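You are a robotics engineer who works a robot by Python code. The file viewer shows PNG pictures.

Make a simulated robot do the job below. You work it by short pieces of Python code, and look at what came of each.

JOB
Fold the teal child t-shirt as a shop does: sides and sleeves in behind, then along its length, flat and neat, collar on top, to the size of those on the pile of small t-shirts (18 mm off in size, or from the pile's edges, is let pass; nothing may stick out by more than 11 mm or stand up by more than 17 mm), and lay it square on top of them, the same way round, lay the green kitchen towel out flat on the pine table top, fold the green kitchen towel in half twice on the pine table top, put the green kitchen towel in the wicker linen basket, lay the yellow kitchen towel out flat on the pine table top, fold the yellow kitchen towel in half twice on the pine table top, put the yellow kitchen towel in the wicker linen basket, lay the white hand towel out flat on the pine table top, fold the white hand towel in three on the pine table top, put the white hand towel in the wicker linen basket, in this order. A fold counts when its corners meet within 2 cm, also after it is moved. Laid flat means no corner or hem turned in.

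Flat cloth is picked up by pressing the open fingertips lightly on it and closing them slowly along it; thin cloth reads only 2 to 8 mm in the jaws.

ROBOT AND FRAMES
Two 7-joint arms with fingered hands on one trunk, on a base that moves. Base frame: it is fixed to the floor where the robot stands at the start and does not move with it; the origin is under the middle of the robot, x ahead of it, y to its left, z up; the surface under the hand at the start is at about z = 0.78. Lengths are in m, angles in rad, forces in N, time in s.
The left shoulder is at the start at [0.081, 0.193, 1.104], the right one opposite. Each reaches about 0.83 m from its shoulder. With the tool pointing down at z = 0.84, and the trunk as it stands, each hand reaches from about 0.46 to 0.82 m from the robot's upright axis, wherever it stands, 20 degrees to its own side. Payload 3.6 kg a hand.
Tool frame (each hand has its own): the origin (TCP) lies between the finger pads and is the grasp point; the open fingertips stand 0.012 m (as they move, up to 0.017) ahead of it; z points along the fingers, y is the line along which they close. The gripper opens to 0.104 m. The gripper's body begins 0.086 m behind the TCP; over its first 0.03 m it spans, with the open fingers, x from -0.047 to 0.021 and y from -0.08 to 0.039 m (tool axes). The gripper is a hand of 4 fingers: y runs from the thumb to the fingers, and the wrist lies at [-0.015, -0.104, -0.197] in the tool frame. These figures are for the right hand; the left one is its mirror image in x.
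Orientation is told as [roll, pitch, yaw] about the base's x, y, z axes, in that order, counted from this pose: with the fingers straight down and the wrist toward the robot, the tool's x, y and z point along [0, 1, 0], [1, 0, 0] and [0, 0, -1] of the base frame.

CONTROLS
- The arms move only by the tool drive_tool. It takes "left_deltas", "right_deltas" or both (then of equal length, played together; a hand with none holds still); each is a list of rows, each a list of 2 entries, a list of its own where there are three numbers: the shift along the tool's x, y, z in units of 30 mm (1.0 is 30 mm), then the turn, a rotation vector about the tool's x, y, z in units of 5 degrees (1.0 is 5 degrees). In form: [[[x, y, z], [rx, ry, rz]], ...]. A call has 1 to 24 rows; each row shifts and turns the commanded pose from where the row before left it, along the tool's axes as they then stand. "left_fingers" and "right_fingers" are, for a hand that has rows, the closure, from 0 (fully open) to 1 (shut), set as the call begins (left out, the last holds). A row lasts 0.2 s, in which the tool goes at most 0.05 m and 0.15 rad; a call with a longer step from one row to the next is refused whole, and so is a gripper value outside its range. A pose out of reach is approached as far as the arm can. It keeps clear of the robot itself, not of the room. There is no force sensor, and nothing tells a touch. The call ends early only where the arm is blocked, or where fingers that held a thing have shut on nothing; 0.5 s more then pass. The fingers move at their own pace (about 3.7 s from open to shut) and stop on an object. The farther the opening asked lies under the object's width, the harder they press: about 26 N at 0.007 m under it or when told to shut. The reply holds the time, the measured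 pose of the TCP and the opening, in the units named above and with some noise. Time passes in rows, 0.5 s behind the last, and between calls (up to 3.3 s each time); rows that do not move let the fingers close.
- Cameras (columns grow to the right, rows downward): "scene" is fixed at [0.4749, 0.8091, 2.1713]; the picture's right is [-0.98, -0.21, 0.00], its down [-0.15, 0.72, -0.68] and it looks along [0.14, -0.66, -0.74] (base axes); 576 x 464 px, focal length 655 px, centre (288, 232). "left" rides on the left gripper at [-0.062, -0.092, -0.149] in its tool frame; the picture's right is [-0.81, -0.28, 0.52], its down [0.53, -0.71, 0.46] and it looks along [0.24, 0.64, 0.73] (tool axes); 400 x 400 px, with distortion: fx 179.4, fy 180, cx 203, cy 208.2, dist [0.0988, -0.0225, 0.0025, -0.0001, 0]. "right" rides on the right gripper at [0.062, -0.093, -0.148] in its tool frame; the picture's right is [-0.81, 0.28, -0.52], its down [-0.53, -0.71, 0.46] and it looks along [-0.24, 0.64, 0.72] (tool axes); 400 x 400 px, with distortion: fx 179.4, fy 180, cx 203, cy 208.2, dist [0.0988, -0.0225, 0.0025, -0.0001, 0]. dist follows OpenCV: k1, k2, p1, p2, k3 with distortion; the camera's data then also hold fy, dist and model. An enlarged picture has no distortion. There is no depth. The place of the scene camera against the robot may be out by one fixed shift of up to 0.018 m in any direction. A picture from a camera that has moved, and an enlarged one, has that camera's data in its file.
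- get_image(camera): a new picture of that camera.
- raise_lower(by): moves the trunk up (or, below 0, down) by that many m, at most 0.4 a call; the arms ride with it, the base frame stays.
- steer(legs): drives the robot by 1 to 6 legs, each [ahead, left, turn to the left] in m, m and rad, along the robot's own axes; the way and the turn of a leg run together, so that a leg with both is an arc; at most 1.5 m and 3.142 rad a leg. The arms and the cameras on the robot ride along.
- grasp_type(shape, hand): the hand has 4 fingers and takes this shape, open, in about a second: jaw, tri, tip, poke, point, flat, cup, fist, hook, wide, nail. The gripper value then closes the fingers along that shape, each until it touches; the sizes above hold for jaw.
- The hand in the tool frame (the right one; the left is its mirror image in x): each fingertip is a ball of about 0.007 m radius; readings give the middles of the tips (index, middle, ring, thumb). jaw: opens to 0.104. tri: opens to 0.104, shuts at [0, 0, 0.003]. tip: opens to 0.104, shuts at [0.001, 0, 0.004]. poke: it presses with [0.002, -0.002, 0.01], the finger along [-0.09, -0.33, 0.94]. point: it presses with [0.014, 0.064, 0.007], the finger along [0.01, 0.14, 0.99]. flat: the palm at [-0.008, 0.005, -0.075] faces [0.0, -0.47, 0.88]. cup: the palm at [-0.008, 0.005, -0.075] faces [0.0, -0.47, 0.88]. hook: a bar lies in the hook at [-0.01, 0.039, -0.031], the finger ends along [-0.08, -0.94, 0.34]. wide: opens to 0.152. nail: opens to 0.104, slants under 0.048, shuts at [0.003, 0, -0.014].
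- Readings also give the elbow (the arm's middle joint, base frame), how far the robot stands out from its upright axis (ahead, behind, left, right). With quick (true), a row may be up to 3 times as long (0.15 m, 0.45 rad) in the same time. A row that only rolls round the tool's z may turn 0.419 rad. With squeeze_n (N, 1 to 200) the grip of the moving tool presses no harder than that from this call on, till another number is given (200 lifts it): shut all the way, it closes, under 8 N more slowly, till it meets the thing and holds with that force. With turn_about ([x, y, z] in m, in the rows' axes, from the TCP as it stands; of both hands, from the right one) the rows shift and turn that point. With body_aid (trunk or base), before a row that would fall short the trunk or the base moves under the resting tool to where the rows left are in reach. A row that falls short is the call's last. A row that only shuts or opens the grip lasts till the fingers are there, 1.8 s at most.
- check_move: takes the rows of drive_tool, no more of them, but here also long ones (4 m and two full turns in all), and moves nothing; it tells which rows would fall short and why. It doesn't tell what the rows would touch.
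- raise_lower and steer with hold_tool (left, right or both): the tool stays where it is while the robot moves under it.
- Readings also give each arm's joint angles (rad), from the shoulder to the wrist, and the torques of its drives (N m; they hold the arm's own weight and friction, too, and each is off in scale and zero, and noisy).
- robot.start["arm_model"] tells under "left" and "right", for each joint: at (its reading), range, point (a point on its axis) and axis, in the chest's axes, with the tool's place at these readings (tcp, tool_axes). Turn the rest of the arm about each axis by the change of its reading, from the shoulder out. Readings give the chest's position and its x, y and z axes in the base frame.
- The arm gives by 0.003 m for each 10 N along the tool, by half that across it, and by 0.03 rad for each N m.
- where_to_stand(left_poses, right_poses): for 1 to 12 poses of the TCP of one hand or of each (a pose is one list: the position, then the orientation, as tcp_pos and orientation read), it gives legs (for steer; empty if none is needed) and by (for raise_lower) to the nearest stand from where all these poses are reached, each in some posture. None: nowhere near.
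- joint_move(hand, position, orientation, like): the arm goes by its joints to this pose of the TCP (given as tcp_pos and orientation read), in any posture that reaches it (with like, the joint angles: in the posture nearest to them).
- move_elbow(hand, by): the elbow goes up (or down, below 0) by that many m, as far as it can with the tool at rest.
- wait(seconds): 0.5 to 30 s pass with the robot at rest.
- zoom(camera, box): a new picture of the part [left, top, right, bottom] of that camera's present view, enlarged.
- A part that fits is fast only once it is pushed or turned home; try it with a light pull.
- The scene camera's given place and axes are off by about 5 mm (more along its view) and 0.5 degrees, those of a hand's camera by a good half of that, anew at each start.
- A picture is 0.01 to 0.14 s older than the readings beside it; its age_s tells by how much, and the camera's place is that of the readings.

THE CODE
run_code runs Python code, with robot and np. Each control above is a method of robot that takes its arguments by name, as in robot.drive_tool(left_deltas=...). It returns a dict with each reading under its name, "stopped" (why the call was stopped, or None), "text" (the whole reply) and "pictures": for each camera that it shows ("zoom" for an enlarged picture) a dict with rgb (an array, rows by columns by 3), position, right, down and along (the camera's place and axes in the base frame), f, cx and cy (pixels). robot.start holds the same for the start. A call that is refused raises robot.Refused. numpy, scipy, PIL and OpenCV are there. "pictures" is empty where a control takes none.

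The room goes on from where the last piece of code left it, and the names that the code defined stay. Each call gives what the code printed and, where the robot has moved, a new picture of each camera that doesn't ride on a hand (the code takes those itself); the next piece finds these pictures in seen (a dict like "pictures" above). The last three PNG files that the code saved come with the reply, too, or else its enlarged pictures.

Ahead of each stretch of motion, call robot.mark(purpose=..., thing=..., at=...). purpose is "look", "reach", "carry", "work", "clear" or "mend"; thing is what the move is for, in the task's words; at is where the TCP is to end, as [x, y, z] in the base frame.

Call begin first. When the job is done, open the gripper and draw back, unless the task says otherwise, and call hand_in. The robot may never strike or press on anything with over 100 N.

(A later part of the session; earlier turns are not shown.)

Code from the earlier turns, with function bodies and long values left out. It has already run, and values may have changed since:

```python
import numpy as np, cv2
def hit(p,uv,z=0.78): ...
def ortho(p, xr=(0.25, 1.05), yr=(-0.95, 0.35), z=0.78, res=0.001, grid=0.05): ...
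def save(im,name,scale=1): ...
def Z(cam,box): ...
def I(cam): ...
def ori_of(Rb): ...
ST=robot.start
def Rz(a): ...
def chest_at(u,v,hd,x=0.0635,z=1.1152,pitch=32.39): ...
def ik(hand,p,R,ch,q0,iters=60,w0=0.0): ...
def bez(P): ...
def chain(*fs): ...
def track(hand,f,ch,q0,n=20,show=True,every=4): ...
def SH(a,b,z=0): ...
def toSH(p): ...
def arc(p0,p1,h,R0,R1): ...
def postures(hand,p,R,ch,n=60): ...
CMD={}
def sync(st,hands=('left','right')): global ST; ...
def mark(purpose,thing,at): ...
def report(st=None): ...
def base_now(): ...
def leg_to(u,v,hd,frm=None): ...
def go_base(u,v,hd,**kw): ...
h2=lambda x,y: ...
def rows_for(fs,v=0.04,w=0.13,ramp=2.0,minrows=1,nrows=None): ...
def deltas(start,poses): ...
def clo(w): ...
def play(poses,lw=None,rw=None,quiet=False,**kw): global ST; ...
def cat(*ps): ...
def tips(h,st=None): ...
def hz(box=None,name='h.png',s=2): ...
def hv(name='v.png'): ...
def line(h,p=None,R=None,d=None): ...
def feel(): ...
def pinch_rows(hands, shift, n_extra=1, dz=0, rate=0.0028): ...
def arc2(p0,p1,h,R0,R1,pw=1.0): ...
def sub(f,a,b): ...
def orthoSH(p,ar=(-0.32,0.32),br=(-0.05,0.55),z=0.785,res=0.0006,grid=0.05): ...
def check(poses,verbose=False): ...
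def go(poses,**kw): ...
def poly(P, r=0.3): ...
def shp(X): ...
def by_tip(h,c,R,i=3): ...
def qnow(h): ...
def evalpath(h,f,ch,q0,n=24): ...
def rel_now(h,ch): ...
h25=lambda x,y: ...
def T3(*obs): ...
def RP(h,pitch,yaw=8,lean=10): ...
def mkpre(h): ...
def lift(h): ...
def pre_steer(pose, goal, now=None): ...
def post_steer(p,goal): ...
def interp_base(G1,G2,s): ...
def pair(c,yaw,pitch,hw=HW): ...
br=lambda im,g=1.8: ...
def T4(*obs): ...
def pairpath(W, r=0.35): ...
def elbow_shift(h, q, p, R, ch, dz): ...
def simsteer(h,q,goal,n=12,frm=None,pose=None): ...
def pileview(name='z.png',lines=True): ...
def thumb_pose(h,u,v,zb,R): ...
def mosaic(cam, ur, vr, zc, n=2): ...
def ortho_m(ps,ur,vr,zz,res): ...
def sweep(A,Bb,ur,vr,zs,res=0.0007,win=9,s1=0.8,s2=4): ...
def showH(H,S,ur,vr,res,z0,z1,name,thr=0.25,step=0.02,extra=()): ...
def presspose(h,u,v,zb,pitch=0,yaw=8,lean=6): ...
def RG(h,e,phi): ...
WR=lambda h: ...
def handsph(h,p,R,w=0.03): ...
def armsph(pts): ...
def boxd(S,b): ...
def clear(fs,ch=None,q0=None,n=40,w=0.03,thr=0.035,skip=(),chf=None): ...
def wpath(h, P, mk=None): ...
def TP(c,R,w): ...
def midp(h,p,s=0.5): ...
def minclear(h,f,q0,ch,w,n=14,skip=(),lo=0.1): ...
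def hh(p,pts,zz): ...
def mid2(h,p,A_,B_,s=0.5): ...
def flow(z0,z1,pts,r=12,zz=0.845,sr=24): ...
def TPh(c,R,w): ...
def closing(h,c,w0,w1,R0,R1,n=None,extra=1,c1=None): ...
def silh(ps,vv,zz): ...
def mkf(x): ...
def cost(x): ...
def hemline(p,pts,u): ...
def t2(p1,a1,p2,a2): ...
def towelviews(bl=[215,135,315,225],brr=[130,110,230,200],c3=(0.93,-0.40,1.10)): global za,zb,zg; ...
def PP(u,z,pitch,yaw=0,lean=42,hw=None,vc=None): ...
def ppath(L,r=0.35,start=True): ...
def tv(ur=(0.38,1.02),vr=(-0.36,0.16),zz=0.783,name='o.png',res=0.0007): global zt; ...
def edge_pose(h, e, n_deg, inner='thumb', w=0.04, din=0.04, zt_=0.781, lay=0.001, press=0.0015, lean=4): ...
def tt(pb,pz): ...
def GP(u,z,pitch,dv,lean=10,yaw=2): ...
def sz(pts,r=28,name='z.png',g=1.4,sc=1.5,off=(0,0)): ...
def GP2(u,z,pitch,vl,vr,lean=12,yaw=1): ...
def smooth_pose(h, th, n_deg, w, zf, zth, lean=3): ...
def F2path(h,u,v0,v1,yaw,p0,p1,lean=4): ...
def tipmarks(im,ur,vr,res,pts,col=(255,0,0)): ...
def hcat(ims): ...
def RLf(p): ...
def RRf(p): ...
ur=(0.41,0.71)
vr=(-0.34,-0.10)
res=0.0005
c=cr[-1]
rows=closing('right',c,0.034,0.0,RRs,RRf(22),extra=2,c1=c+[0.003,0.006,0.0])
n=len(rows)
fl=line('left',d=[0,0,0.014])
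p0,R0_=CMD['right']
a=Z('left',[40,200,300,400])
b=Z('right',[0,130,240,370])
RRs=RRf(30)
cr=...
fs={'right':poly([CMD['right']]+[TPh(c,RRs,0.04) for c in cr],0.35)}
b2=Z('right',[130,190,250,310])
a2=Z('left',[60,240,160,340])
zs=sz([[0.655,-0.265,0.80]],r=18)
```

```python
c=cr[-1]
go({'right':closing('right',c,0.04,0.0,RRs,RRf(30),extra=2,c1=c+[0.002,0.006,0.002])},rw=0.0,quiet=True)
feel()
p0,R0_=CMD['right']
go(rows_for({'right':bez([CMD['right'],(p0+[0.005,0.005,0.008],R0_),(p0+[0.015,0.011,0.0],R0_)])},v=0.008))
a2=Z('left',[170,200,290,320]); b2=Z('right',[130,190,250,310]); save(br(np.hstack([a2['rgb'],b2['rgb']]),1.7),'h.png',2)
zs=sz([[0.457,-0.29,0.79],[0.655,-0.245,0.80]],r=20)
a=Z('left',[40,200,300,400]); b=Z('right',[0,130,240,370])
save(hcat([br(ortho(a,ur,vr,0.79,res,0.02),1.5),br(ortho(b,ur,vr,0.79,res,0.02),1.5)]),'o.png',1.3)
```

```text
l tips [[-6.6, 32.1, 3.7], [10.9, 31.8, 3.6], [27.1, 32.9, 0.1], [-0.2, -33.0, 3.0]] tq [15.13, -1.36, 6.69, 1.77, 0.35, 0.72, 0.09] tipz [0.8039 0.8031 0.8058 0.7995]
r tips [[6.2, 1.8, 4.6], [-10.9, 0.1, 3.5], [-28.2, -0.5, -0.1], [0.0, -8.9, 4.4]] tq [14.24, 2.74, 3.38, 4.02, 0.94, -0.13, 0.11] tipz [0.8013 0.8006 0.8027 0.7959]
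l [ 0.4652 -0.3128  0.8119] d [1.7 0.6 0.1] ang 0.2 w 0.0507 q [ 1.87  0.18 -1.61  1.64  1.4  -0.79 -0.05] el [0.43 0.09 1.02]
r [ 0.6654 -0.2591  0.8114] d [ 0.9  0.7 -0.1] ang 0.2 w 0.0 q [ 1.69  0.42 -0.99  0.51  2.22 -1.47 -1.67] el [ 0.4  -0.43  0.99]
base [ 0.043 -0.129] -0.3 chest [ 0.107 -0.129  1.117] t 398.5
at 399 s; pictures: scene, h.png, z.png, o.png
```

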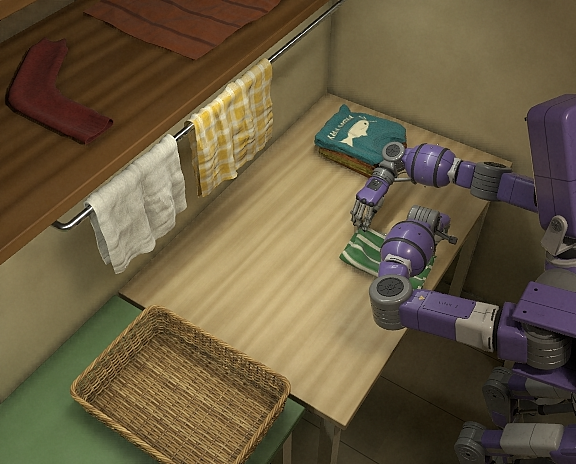

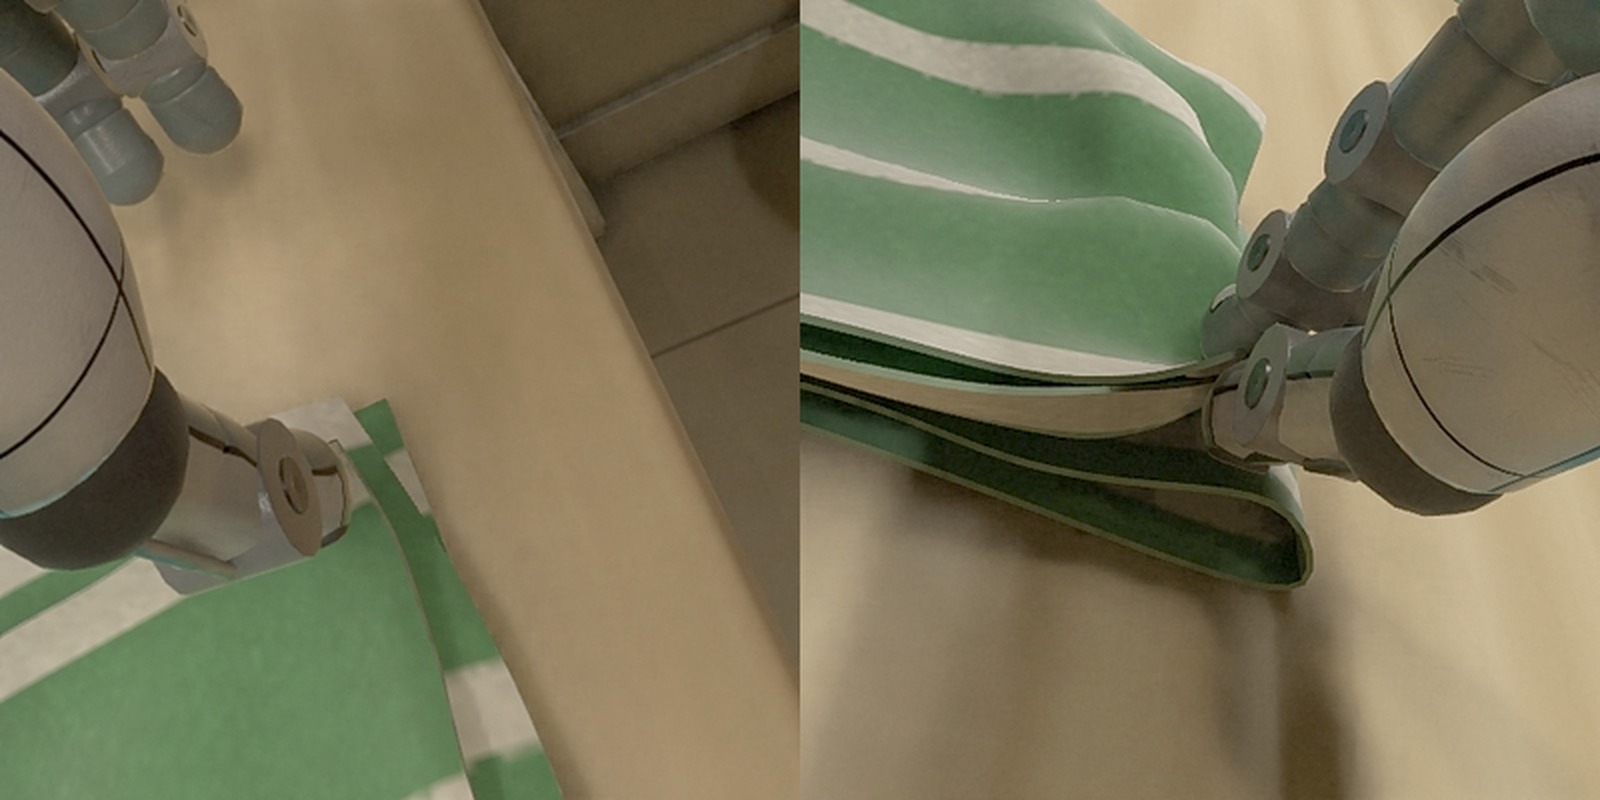

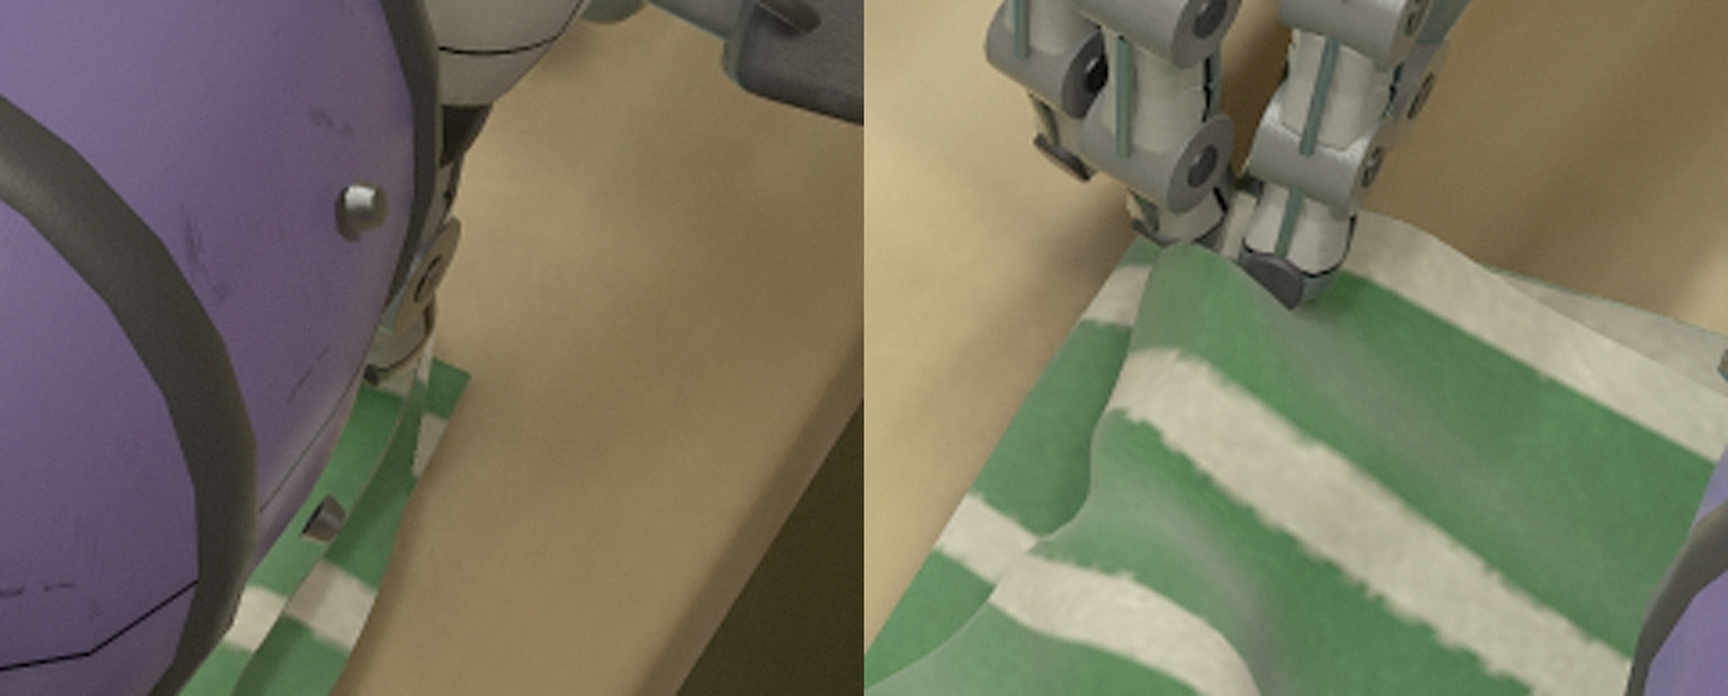

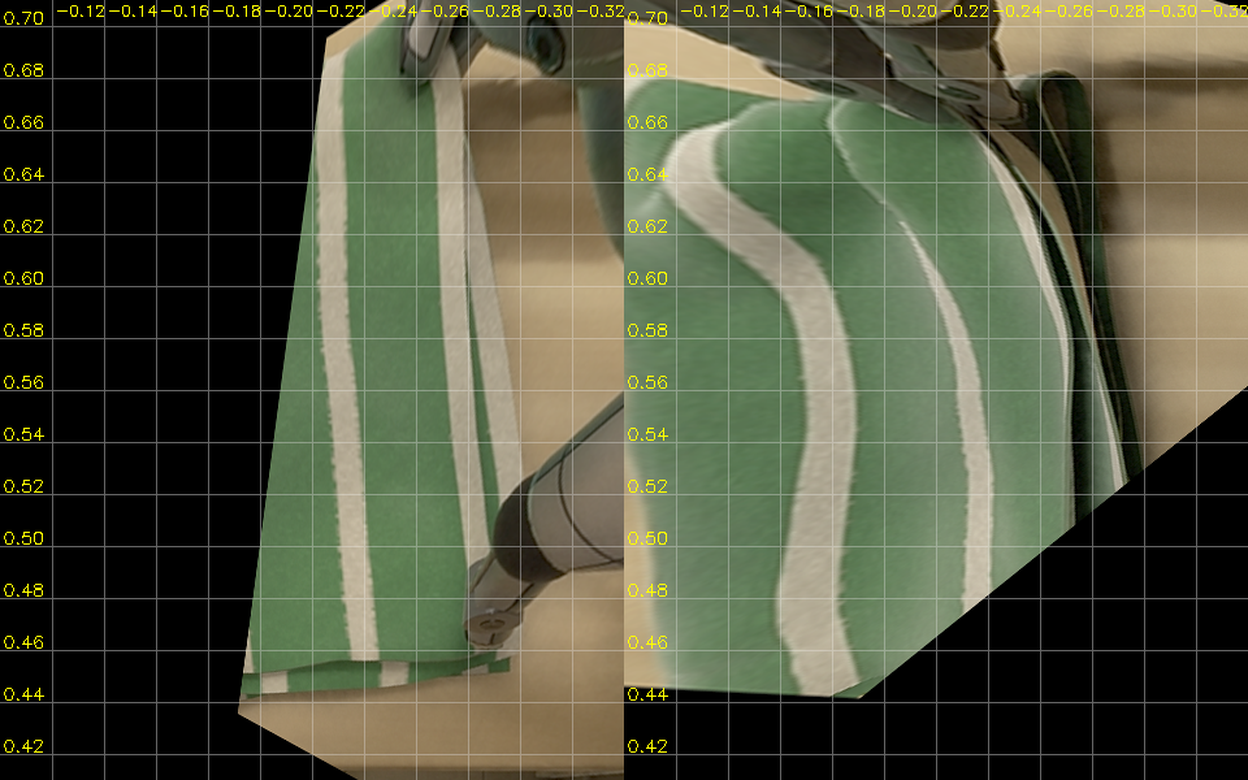

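```python
p,R=CMD['right']; c=p+R@np.array([0,-0.0078,0.003])
mark('clear','green kitchen towel',[0.56,-0.38,0.93])
go({'right':closing('right',c,0.0,0.026,R,R,extra=0,c1=c+[0,-0.003,0])},rw=0.026,quiet=True)
p,R=CMD['right']
RREST=(np.array([0.57,-0.40,0.95]),RP('right',20,15,10))
PL=presspose('left',0.505,-0.222,0.7845,0,60,3)
fs={'right':poly([CMD['right'],(p+[0,-0.035,0.002],R),(p+[-0.02,-0.06,0.06],RRf(15)),RREST],0.4),
    'left':bez([CMD['left'],(CMD['left'][0]+[0,0,0.05],CMD['left'][1]),(PL[0]+[0,0,0.06],PL[1]),(PL[0]+[0,0,0.05],PL[1])])}
clear(fs,skip=('green','table'),w=0.04)
go(rows_for(fs,v=0.03))
tv((0.38,0.76),(-0.38,-0.06),0.79,name='t.png',res=0.0005)
a=Z('left',[100,130,340,370]); b=Z('right',[20,120,260,360]); save(br(np.hstack([a['rgb'],b['rgb']]),1.6),'h.png',2)
```

```text
right err 0.0 margin 0.18 (0.22, 4) q [ 1.68  1.48 -1.12  2.16  1.12 -0.68  0.61] el [ 0.18 -0.63  1.09] | pile 0.028@0.20#13
left err 0.0 margin 0.58 (0.0, 2) q [ 1.96  0.42 -1.59  1.88  1.14 -0.94  0.53] el [0.42 0.16 1.06] | 
  arms apart 0.052@0.07 #6 #15
l [ 0.5068 -0.2218  0.8448] d [ 1.8  0.2 -0.2] ang 0.1 w 0.0507 q [ 1.96  0.42 -1.59  1.88  1.14 -0.93  0.52] el [0.42 0.16 1.06]
r [ 0.5715 -0.399   0.9499] d [ 1.5  1.  -0.1] ang 0.2 w 0.025 q [ 1.71  1.48 -1.15  2.16  1.1  -0.68  0.61] el [ 0.18 -0.63  1.09]
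base [ 0.043 -0.129] -0.3 chest [ 0.107 -0.129  1.117] t 403.3
at 403 s; pictures: scene, t.png, h.png
```

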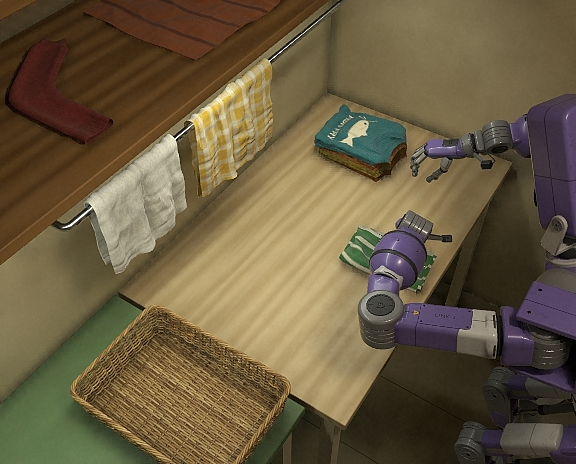

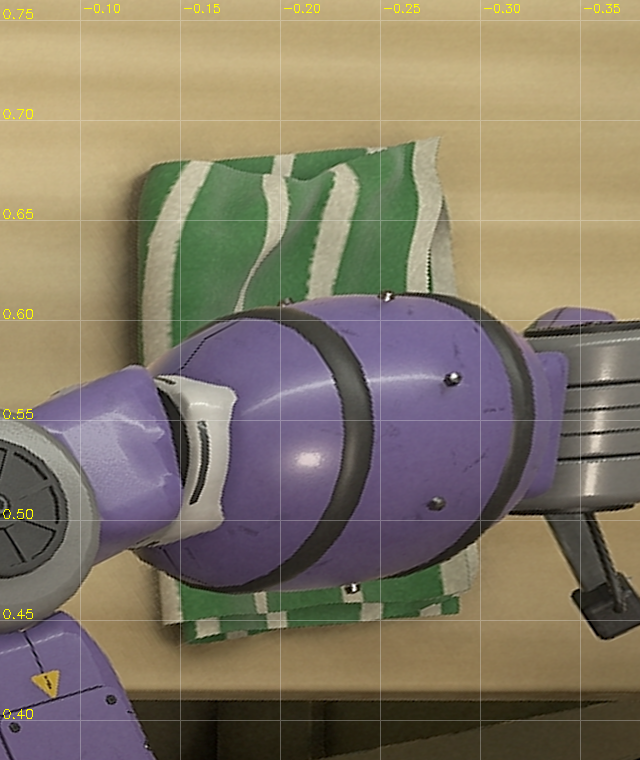

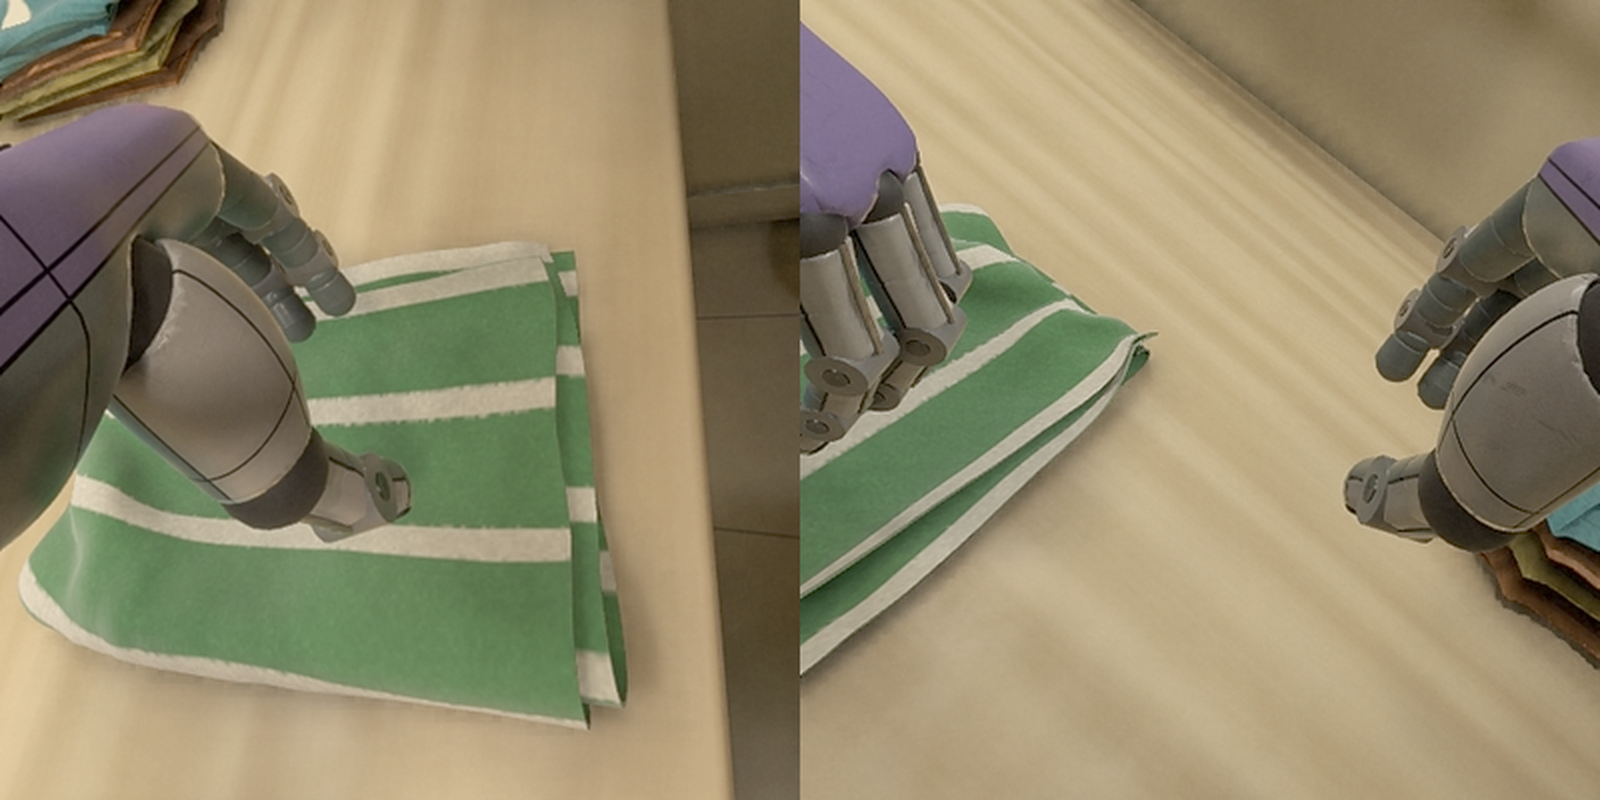

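```python
b2=Z('right',[100,200,150,250]); zs=sz([[0.675,-0.268,0.80]],r=10,sc=1.7); save(br(b2['rgb'],1.6),'h.png',2)
```

```text
at 403 s; pictures: z.png, h.png
```

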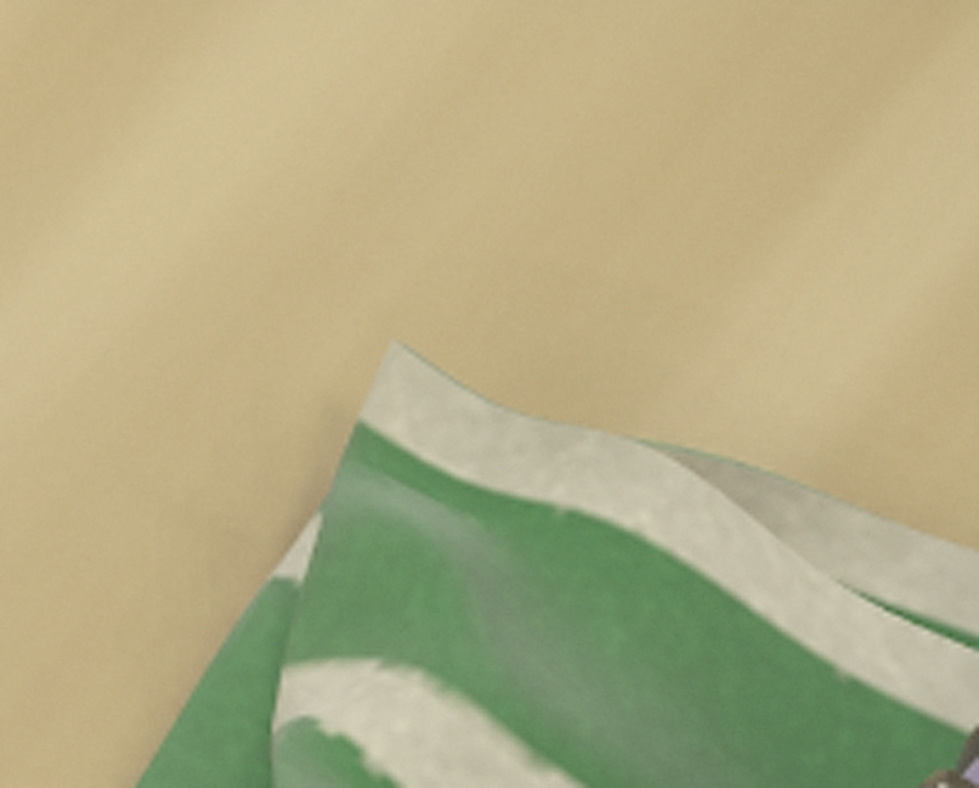

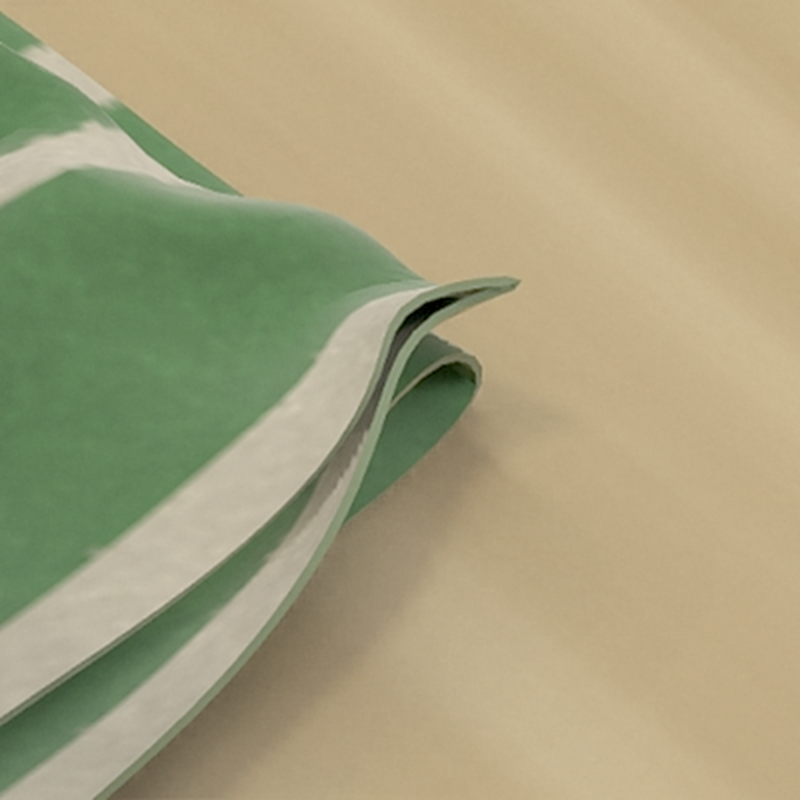

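```python
print(T4((b2,(520/2,282/2)),(zs[0],(394/1.7,340/1.7))))
print(hit(b2,np.array([[481,372]])/2,0.792))
```

```text
(array([ 0.6864, -0.2673,  0.8042]), [[0.4, -0.2], [0.2, 0.5]])
[[ 0.68254202 -0.26956724  0.792     ]]
at 403 s; pictures: none, as the robot has not moved
```

```python
PL=presspose('left',0.513,-0.222,0.7845,0,60,3)
mark('reach','green kitchen towel',PL[0])
go(rows_for({'left':line('left',*PL)},v=0.018))
mark('carry','green kitchen towel',[0.447,-0.222,0.795])
fs={'left':line('left',PL[0]+[-0.066,0.0,0],Rz(-5)@PL[1])}
clear(fs,skip=('green','table'))
go(rows_for(fs,v=0.016))
a=Z('left',[100,130,340,370]); b=Z('right',[0,160,240,400]); save(br(np.hstack([a['rgb'],b['rgb']]),1.6),'h.png',2)
tv((0.33,0.70),(-0.38,-0.06),0.785,name='t.png',res=0.0005)
```

```text
l [ 0.515  -0.222   0.7952] d [2.  0.  0.2] ang 0.1 w 0.0507 q [ 1.87  0.4  -1.62  1.79  1.06 -0.86  0.48] el [0.41 0.16 1.03]
r [ 0.5716 -0.3992  0.9498] d [ 1.6  0.8 -0.2] ang 0.2 w 0.025 q [ 1.71  1.48 -1.15  2.15  1.11 -0.68  0.61] el [ 0.18 -0.63  1.09]
base [ 0.043 -0.129] -0.3 chest [ 0.107 -0.129  1.117] t 404.6
left err 0.0 margin 0.5 (1.0, 4) q [ 1.84  0.44 -1.65  2.02  0.95 -0.92  0.59] el [0.41 0.17 1.02] | 
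l [ 0.4487 -0.2214  0.7954] d [1.7 0.6 0.4] ang 0.3 w 0.0507 q [ 1.84  0.45 -1.65  2.01  0.95 -0.91  0.58] el [0.41 0.17 1.02]
r [ 0.5716 -0.3993  0.9498] d [ 1.6  0.7 -0.2] ang 0.1 w 0.025 q [ 1.71  1.48 -1.15  2.15  1.11 -0.68  0.61] el [ 0.18 -0.63  1.09]
base [ 0.043 -0.129] -0.3 chest [ 0.107 -0.129  1.118] t 406.6
at 407 s; pictures: scene, h.png, t.png
```

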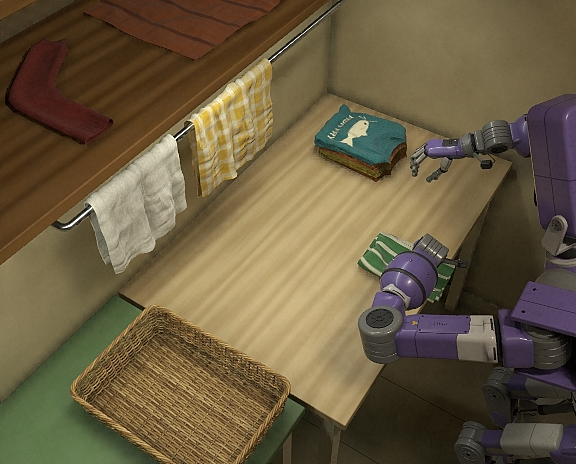

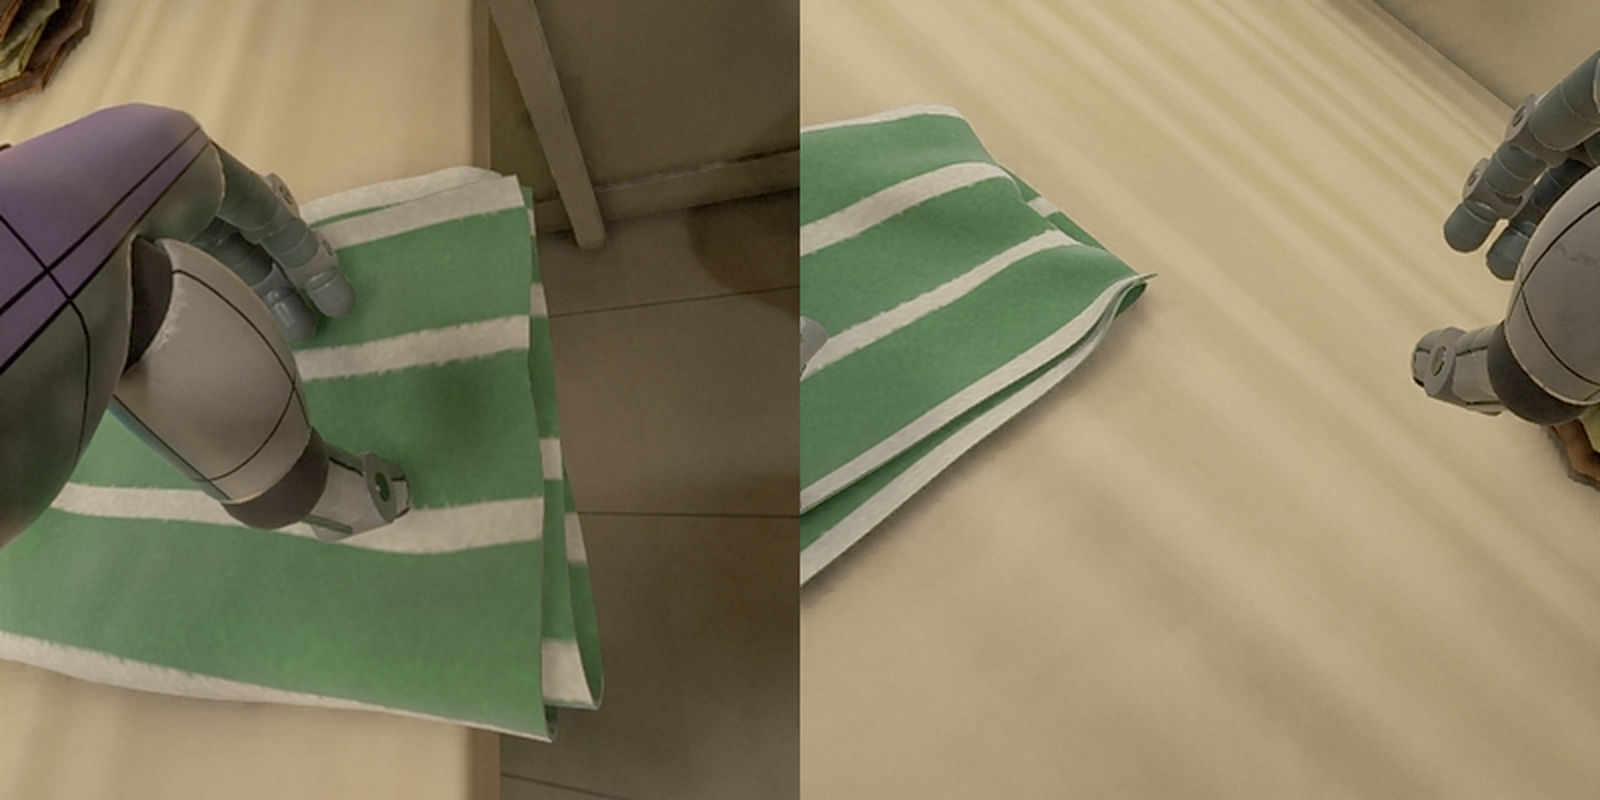

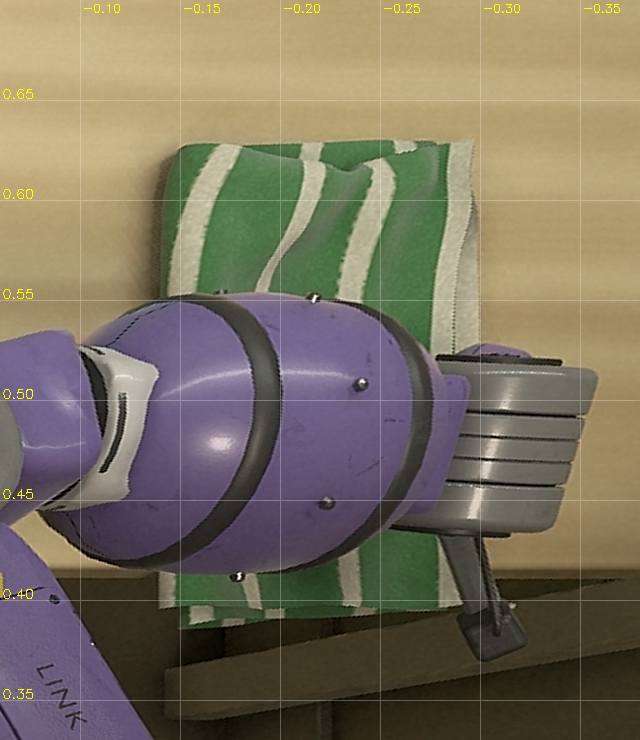

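```python
p0,R0_=CMD['left']
go(rows_for({'left':line('left',d=[-0.014,0,-0.0005])},v=0.008),quiet=True)
a=Z('left',[100,130,340,370])
save(br(ortho(a,(0.35,0.50),(-0.33,-0.11),0.785,0.0003,0.02),1.4),'o.png')
# plan: level clamp
RC=RP('left',86,10,0)
for ub,vb in [(-0.095,-0.19),(-0.095,-0.129),(-0.06,-0.19)]:
    ch=chest_at(ub,vb,0)
    st_=(CMD['left'][0]+[ub-0.043,vb+0.129,0.05],CMD['left'][1])
    for yaw in (5,15,25):
        RC=Rz(-yaw)@RP('left',86,0,0)
        f={'left':poly([st_,(np.array([0.33,-0.23,0.80]),RC),(np.array([0.403,-0.243,0.79]),RC)],0.4)}
        print(ub,vb,yaw,end=' '); clear(f,ch=ch,skip=('green',),w=0.04)
```

```text
-0.095 -0.19 5 left err 0.0 margin 0.13 (0.2, 4) q [ 1.08  0.21 -1.62  1.35 -1.64 -1.57  2.05] el [0.14 0.04 0.83] | table 0.007@1.00#3
-0.095 -0.19 15 left err 0.0 margin 0.14 (0.2, 4) q [ 1.02  0.3  -1.5   1.4  -1.8  -1.37  2.2 ] el [0.12 0.07 0.83] | table 0.007@1.00#3
-0.095 -0.19 25 left err 0.0 margin 0.16 (0.2, 4) q [ 0.95  0.36 -1.34  1.43 -2.02 -1.16  2.42] el [0.1  0.09 0.83] | table 0.007@1.00#3
-0.095 -0.129 5 left err 0.0 margin 0.17 (0.18, 4) q [ 1.12  0.01 -1.68  1.16 -1.58 -1.61  2.04] el [0.15 0.04 0.84] | table 0.007@1.00#3
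-0.095 -0.129 15 left err 0.0 margin 0.18 (0.18, 4) q [ 1.07  0.12 -1.57  1.25 -1.74 -1.41  2.16] el [0.14 0.07 0.83] | table 0.007@1.00#3
-0.095 -0.129 25 left err 0.0 margin 0.2 (0.2, 4) q [ 1.01  0.2  -1.44  1.3  -1.94 -1.2   2.35] el [0.12 0.1  0.83] | table 0.007@1.00#3
-0.06 -0.19 5 left err 0.0 margin 0.1 (0.2, 4) q [ 1.06  0.23 -1.68  1.43 -1.66 -1.64  1.98] el [0.17 0.05 0.83] | table 0.007@1.00#3
-0.06 -0.19 15 left err 0.0 margin 0.11 (0.2, 4) q [ 1.    0.33 -1.57  1.49 -1.8  -1.43  2.13] el [0.15 0.08 0.83] | table 0.007@1.00#3
-0.06 -0.19 25 left err 0.0 margin 0.13 (0.2, 4) q [ 0.93  0.4  -1.42  1.52 -1.99 -1.22  2.34] el [0.13 0.1  0.83] | table 0.007@1.00#3
at 408 s; pictures: scene, o.png
```

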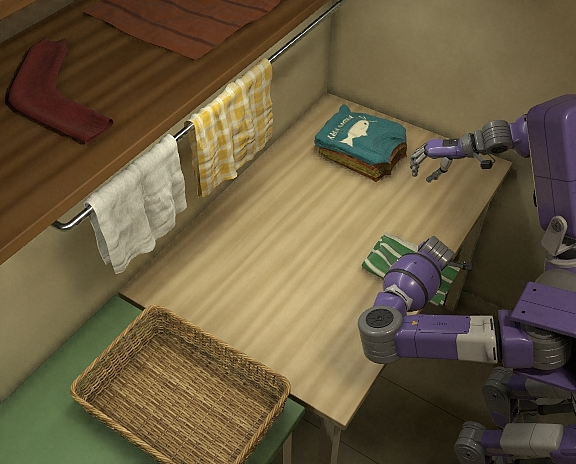

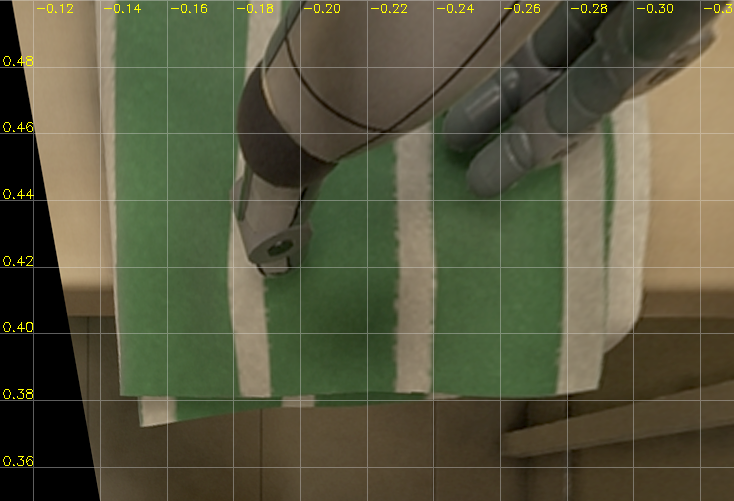

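```python
mark('reach','green kitchen towel',[0.40,-0.245,0.785])
go(rows_for({'left':line('left',d=[0.0,0,0.04])},v=0.025),quiet=True)
go_base(-0.085,-0.15,0)
RC=Rz(-10)@RP('left',84,0,0)
f={'left':bez([CMD['left'],(np.array([0.315,-0.24,0.825]),bez([CMD['left'],(CMD['left'][0],RC)])(0.7)[1]),(np.array([0.345,-0.237,0.782]),RC)])}
clear(f,skip=('green',),w=0.06)
go(rows_for(f),lw=0.06)
a=Z('left',[120,130,340,350]); save(br(a['rgb'],1.7),'h.png',2)
zs=sz([[0.39,-0.23,0.78]],r=34)
```

```text
l [ 0.3083 -0.2426  0.8346] d [0. 0. 0.] ang 0.0 w 0.0507 q [ 1.92  0.45 -1.61  2.11  1.01 -0.98  0.65] el [0.28 0.15 1.04]
r [ 0.4455 -0.4198  0.9495] d [0. 0. 0.] ang 0.0 w 0.025 q [ 1.71  1.48 -1.15  2.15  1.11 -0.68  0.61] el [ 0.05 -0.65  1.09]
base [-0.083 -0.153] -0.1 chest [-0.019 -0.15   1.116] t 411.2
left err 0.0 margin 0.16 (0.28, 4) q [ 1.    0.2  -1.69  1.45 -1.71 -1.58  1.97] el [0.12 0.08 0.82] | 
l [ 0.3437 -0.2374  0.7825] d [-1.3 -0.4  0.5] ang 0.3 w 0.0581 q [ 0.98  0.2  -1.66  1.44 -1.74 -1.57  1.98] el [0.12 0.08 0.82]
r [ 0.4448 -0.4199  0.9498] d [-0.7 -0.1  0.3] ang 0.0 w 0.025 q [ 1.71  1.48 -1.15  2.15  1.11 -0.68  0.61] el [ 0.05 -0.65  1.09]
base [-0.083 -0.153] -0.1 chest [-0.02  -0.15   1.117] t 414.8
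at 415 s; pictures: scene, h.png, z.png
```

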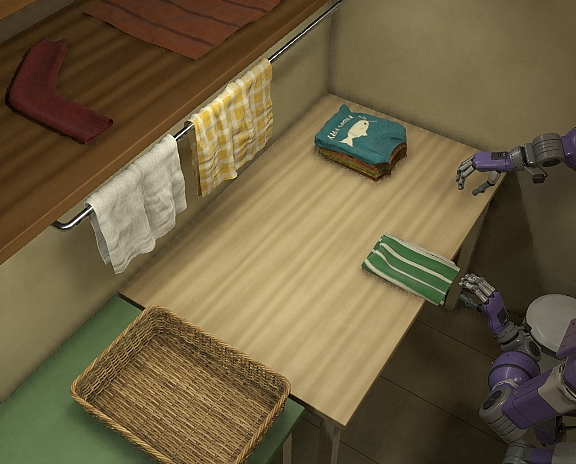

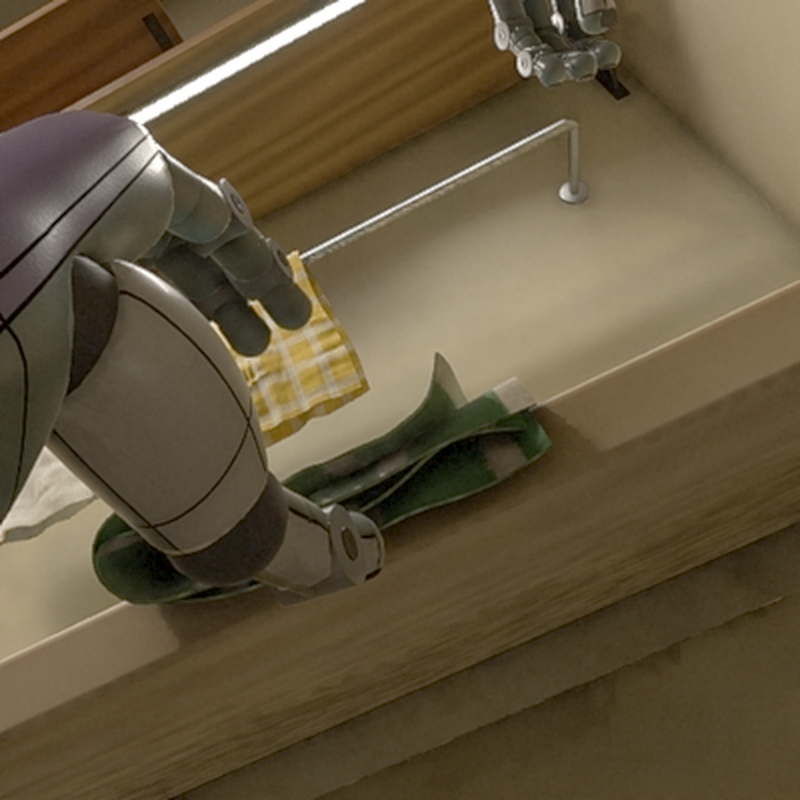

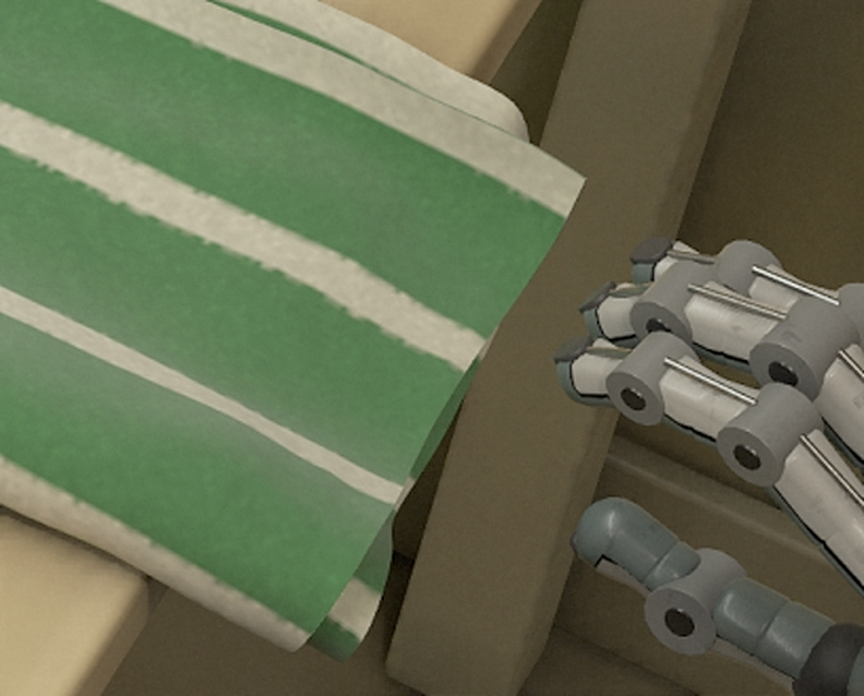

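```python
go(rows_for({'left':line('left',[0.400,-0.247,0.784],RC)},v=0.018),quiet=True)
go({'left':[(np.array([0.400,-0.247,0.784+0.003*min(1,i/8)]),RC) for i in range(12)]},lw=0.0)
feel()
a=Z('left',[150,160,310,320]); save(br(a['rgb'],1.7),'h.png',2)
zs=sz([[0.40,-0.23,0.785]],r=30)
```

```text
l [ 0.3998 -0.2469  0.788 ] d [-0.2  0.1  1. ] ang 0.2 w 0.0 q [ 1.06  0.15 -1.62  1.33 -1.66 -1.5   2.05] el [0.15 0.06 0.83]
r [ 0.4448 -0.4199  0.9498] d [-0.7 -0.1  0.3] ang 0.1 w 0.025 q [ 1.71  1.48 -1.15  2.16  1.12 -0.68  0.61] el [ 0.05 -0.65  1.09]
base [-0.083 -0.153] -0.1 chest [-0.02  -0.15   1.116] t 421.6
l tips [[-5.6, 3.0, 4.2], [10.7, 3.5, 5.5], [28.1, -0.2, -0.2], [0.2, -12.5, 3.9]] tq [9.13, -3.76, 2.86, 4.3, -0.4, -0.41, 0.11] tipz [0.7835 0.7839 0.7808 0.7682]
r tips [[6.4, 19.7, 4.1], [-10.9, 20.3, 3.8], [-27.1, 21.7, 0.1], [-0.3, -20.9, 2.6]] tq [6.86, 3.98, 5.58, 1.09, -0.21, 0.79, 0.12] tipz [0.946  0.9452 0.9479 0.9334]
at 422 s; pictures: scene, h.png, z.png
```

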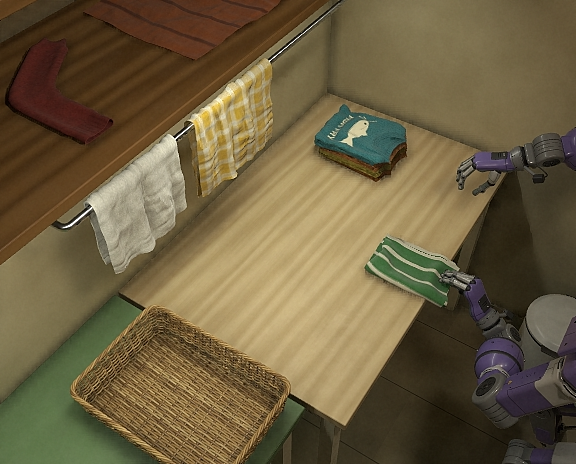

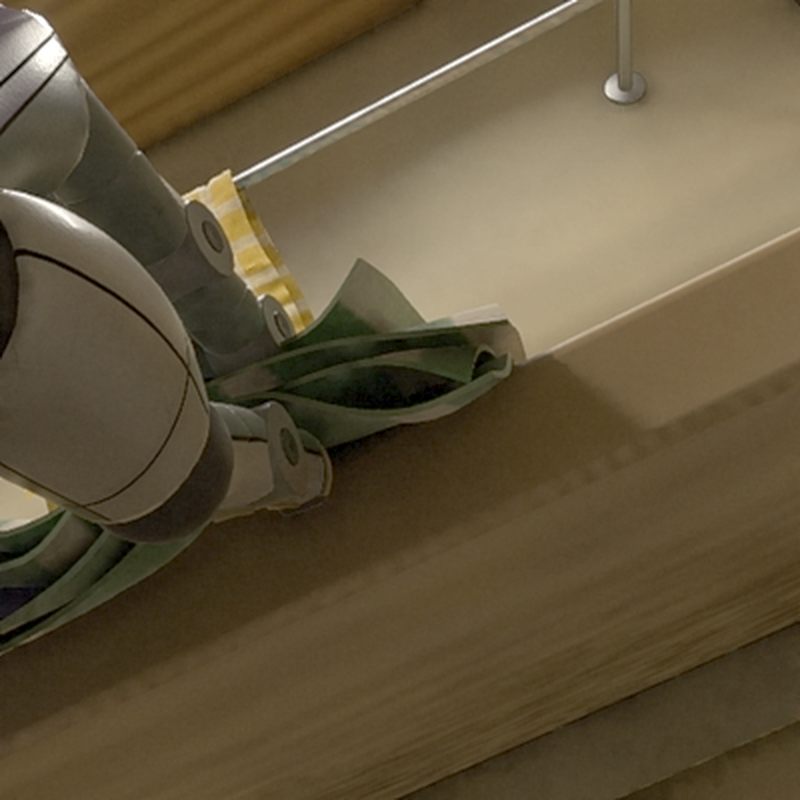

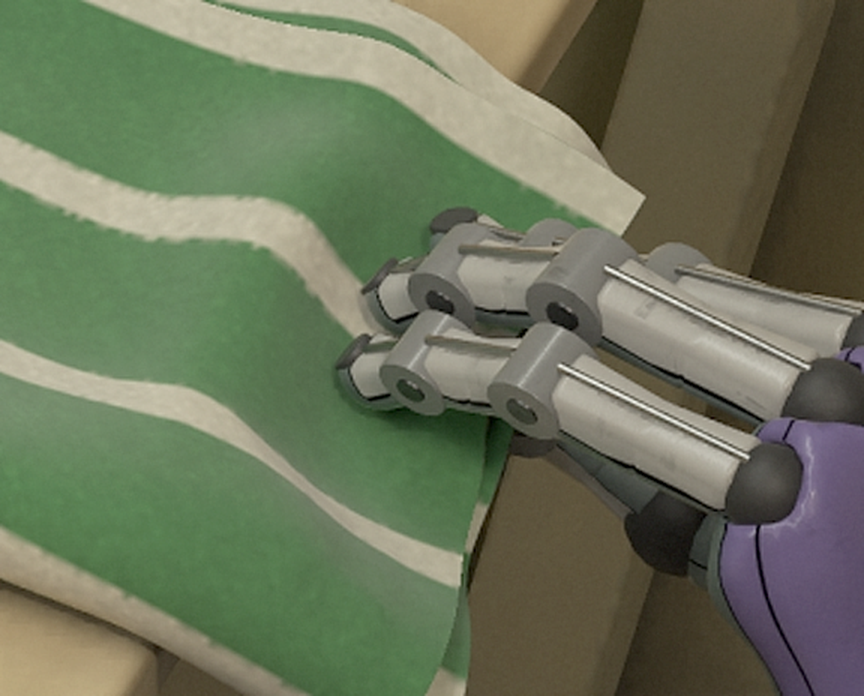

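```python
s=I('scene'); print('wheel at earlier base (0.275,-0.105):',hit(s,np.array([[440,448],[425,455]]),0.05).round(3),hit(s,np.array([[383,415]]),0.3).round(3))
print([k for k in ST.keys() if 'stand' in k or 'out' in k], [ST[k] for k in ST.keys() if 'stand' in k])
def RLb(p,yaw=-8,lean=2): return Rz(yaw)@RP('left',p,0,lean)
fs={'left':poly([CMD['left'],(np.array([0.41,-0.245,0.85]),RLb(74)),(np.array([0.53,-0.23,1.02]),RLb(46,-6)),(np.array([0.56,-0.16,1.10]),RLb(38,-3)),(np.array([0.60,0.06,1.15]),RLb(38,0))],0.4)}
q=clear(fs,skip=('green','table'),w=0.0)
ch=chest_at(0.12,0.21,0)
f2={'left':poly([(np.array([0.803,0.423,1.15]),RLb(38,0)),(np.array([0.868,0.425,1.05]),RLb(32,0)),(np.array([0.865,0.425,0.995]),RLb(30,0)),(np.array([0.69,0.425,0.815]),RLb(28,0))],0.3)}
clear(f2,ch=ch,q0=q,skip=('green',),w=0.02,thr=0.06)
```

```text
wheel at earlier base (0.275,-0.105): [[ 0.25  -0.164  0.05 ]
 [ 0.282 -0.114  0.05 ]] [[ 0.43  -0.037  0.3  ]]
["left joints allow a turn about the tool's z of", 'stands out'] [[0.58, 0.28, 0.27, 0.57]]
left err 0.0 margin 0.47 (0.78, 6) q [ 1.72  0.59 -0.46  1.78  0.47 -1.36  0.52] el [0.25 0.2  1.02] | 
left err 0.0 margin 0.41 (1.0, 4) q [ 0.76  0.75 -0.42  2.1   0.07 -0.96  0.82] el [0.27 0.61 0.88] | white 0.037@0.40#4, bskR 0.025@1.00#12, bskN -0.008@1.00#12
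at 422 s; pictures: none, as the robot has not moved
```

```python
mark('carry','green kitchen towel',[0.69,0.425,0.81])
go(rows_for(fs,v=0.03))
a=I('left'); save(br(a['rgb'],1.5),'h.png',2)
zs=sz([CMD['left'][0]-[0,0,0.10]],r=60)
```

```text
l [0.5993 0.0599 1.1507] d [-0.7 -0.1  0.7] ang 0.2 w 0.0 q [ 1.72  0.6  -0.47  1.78  0.48 -1.35  0.53] el [0.25 0.21 1.02]
r [ 0.4448 -0.42    0.9497] d [-0.7 -0.2  0.2] ang 0.0 w 0.025 q [ 1.71  1.48 -1.15  2.15  1.11 -0.68  0.61] el [ 0.05 -0.65  1.09]
base [-0.083 -0.153] -0.1 chest [-0.02  -0.15   1.117] t 426.6
at 429 s; pictures: scene, h.png, z.png
```

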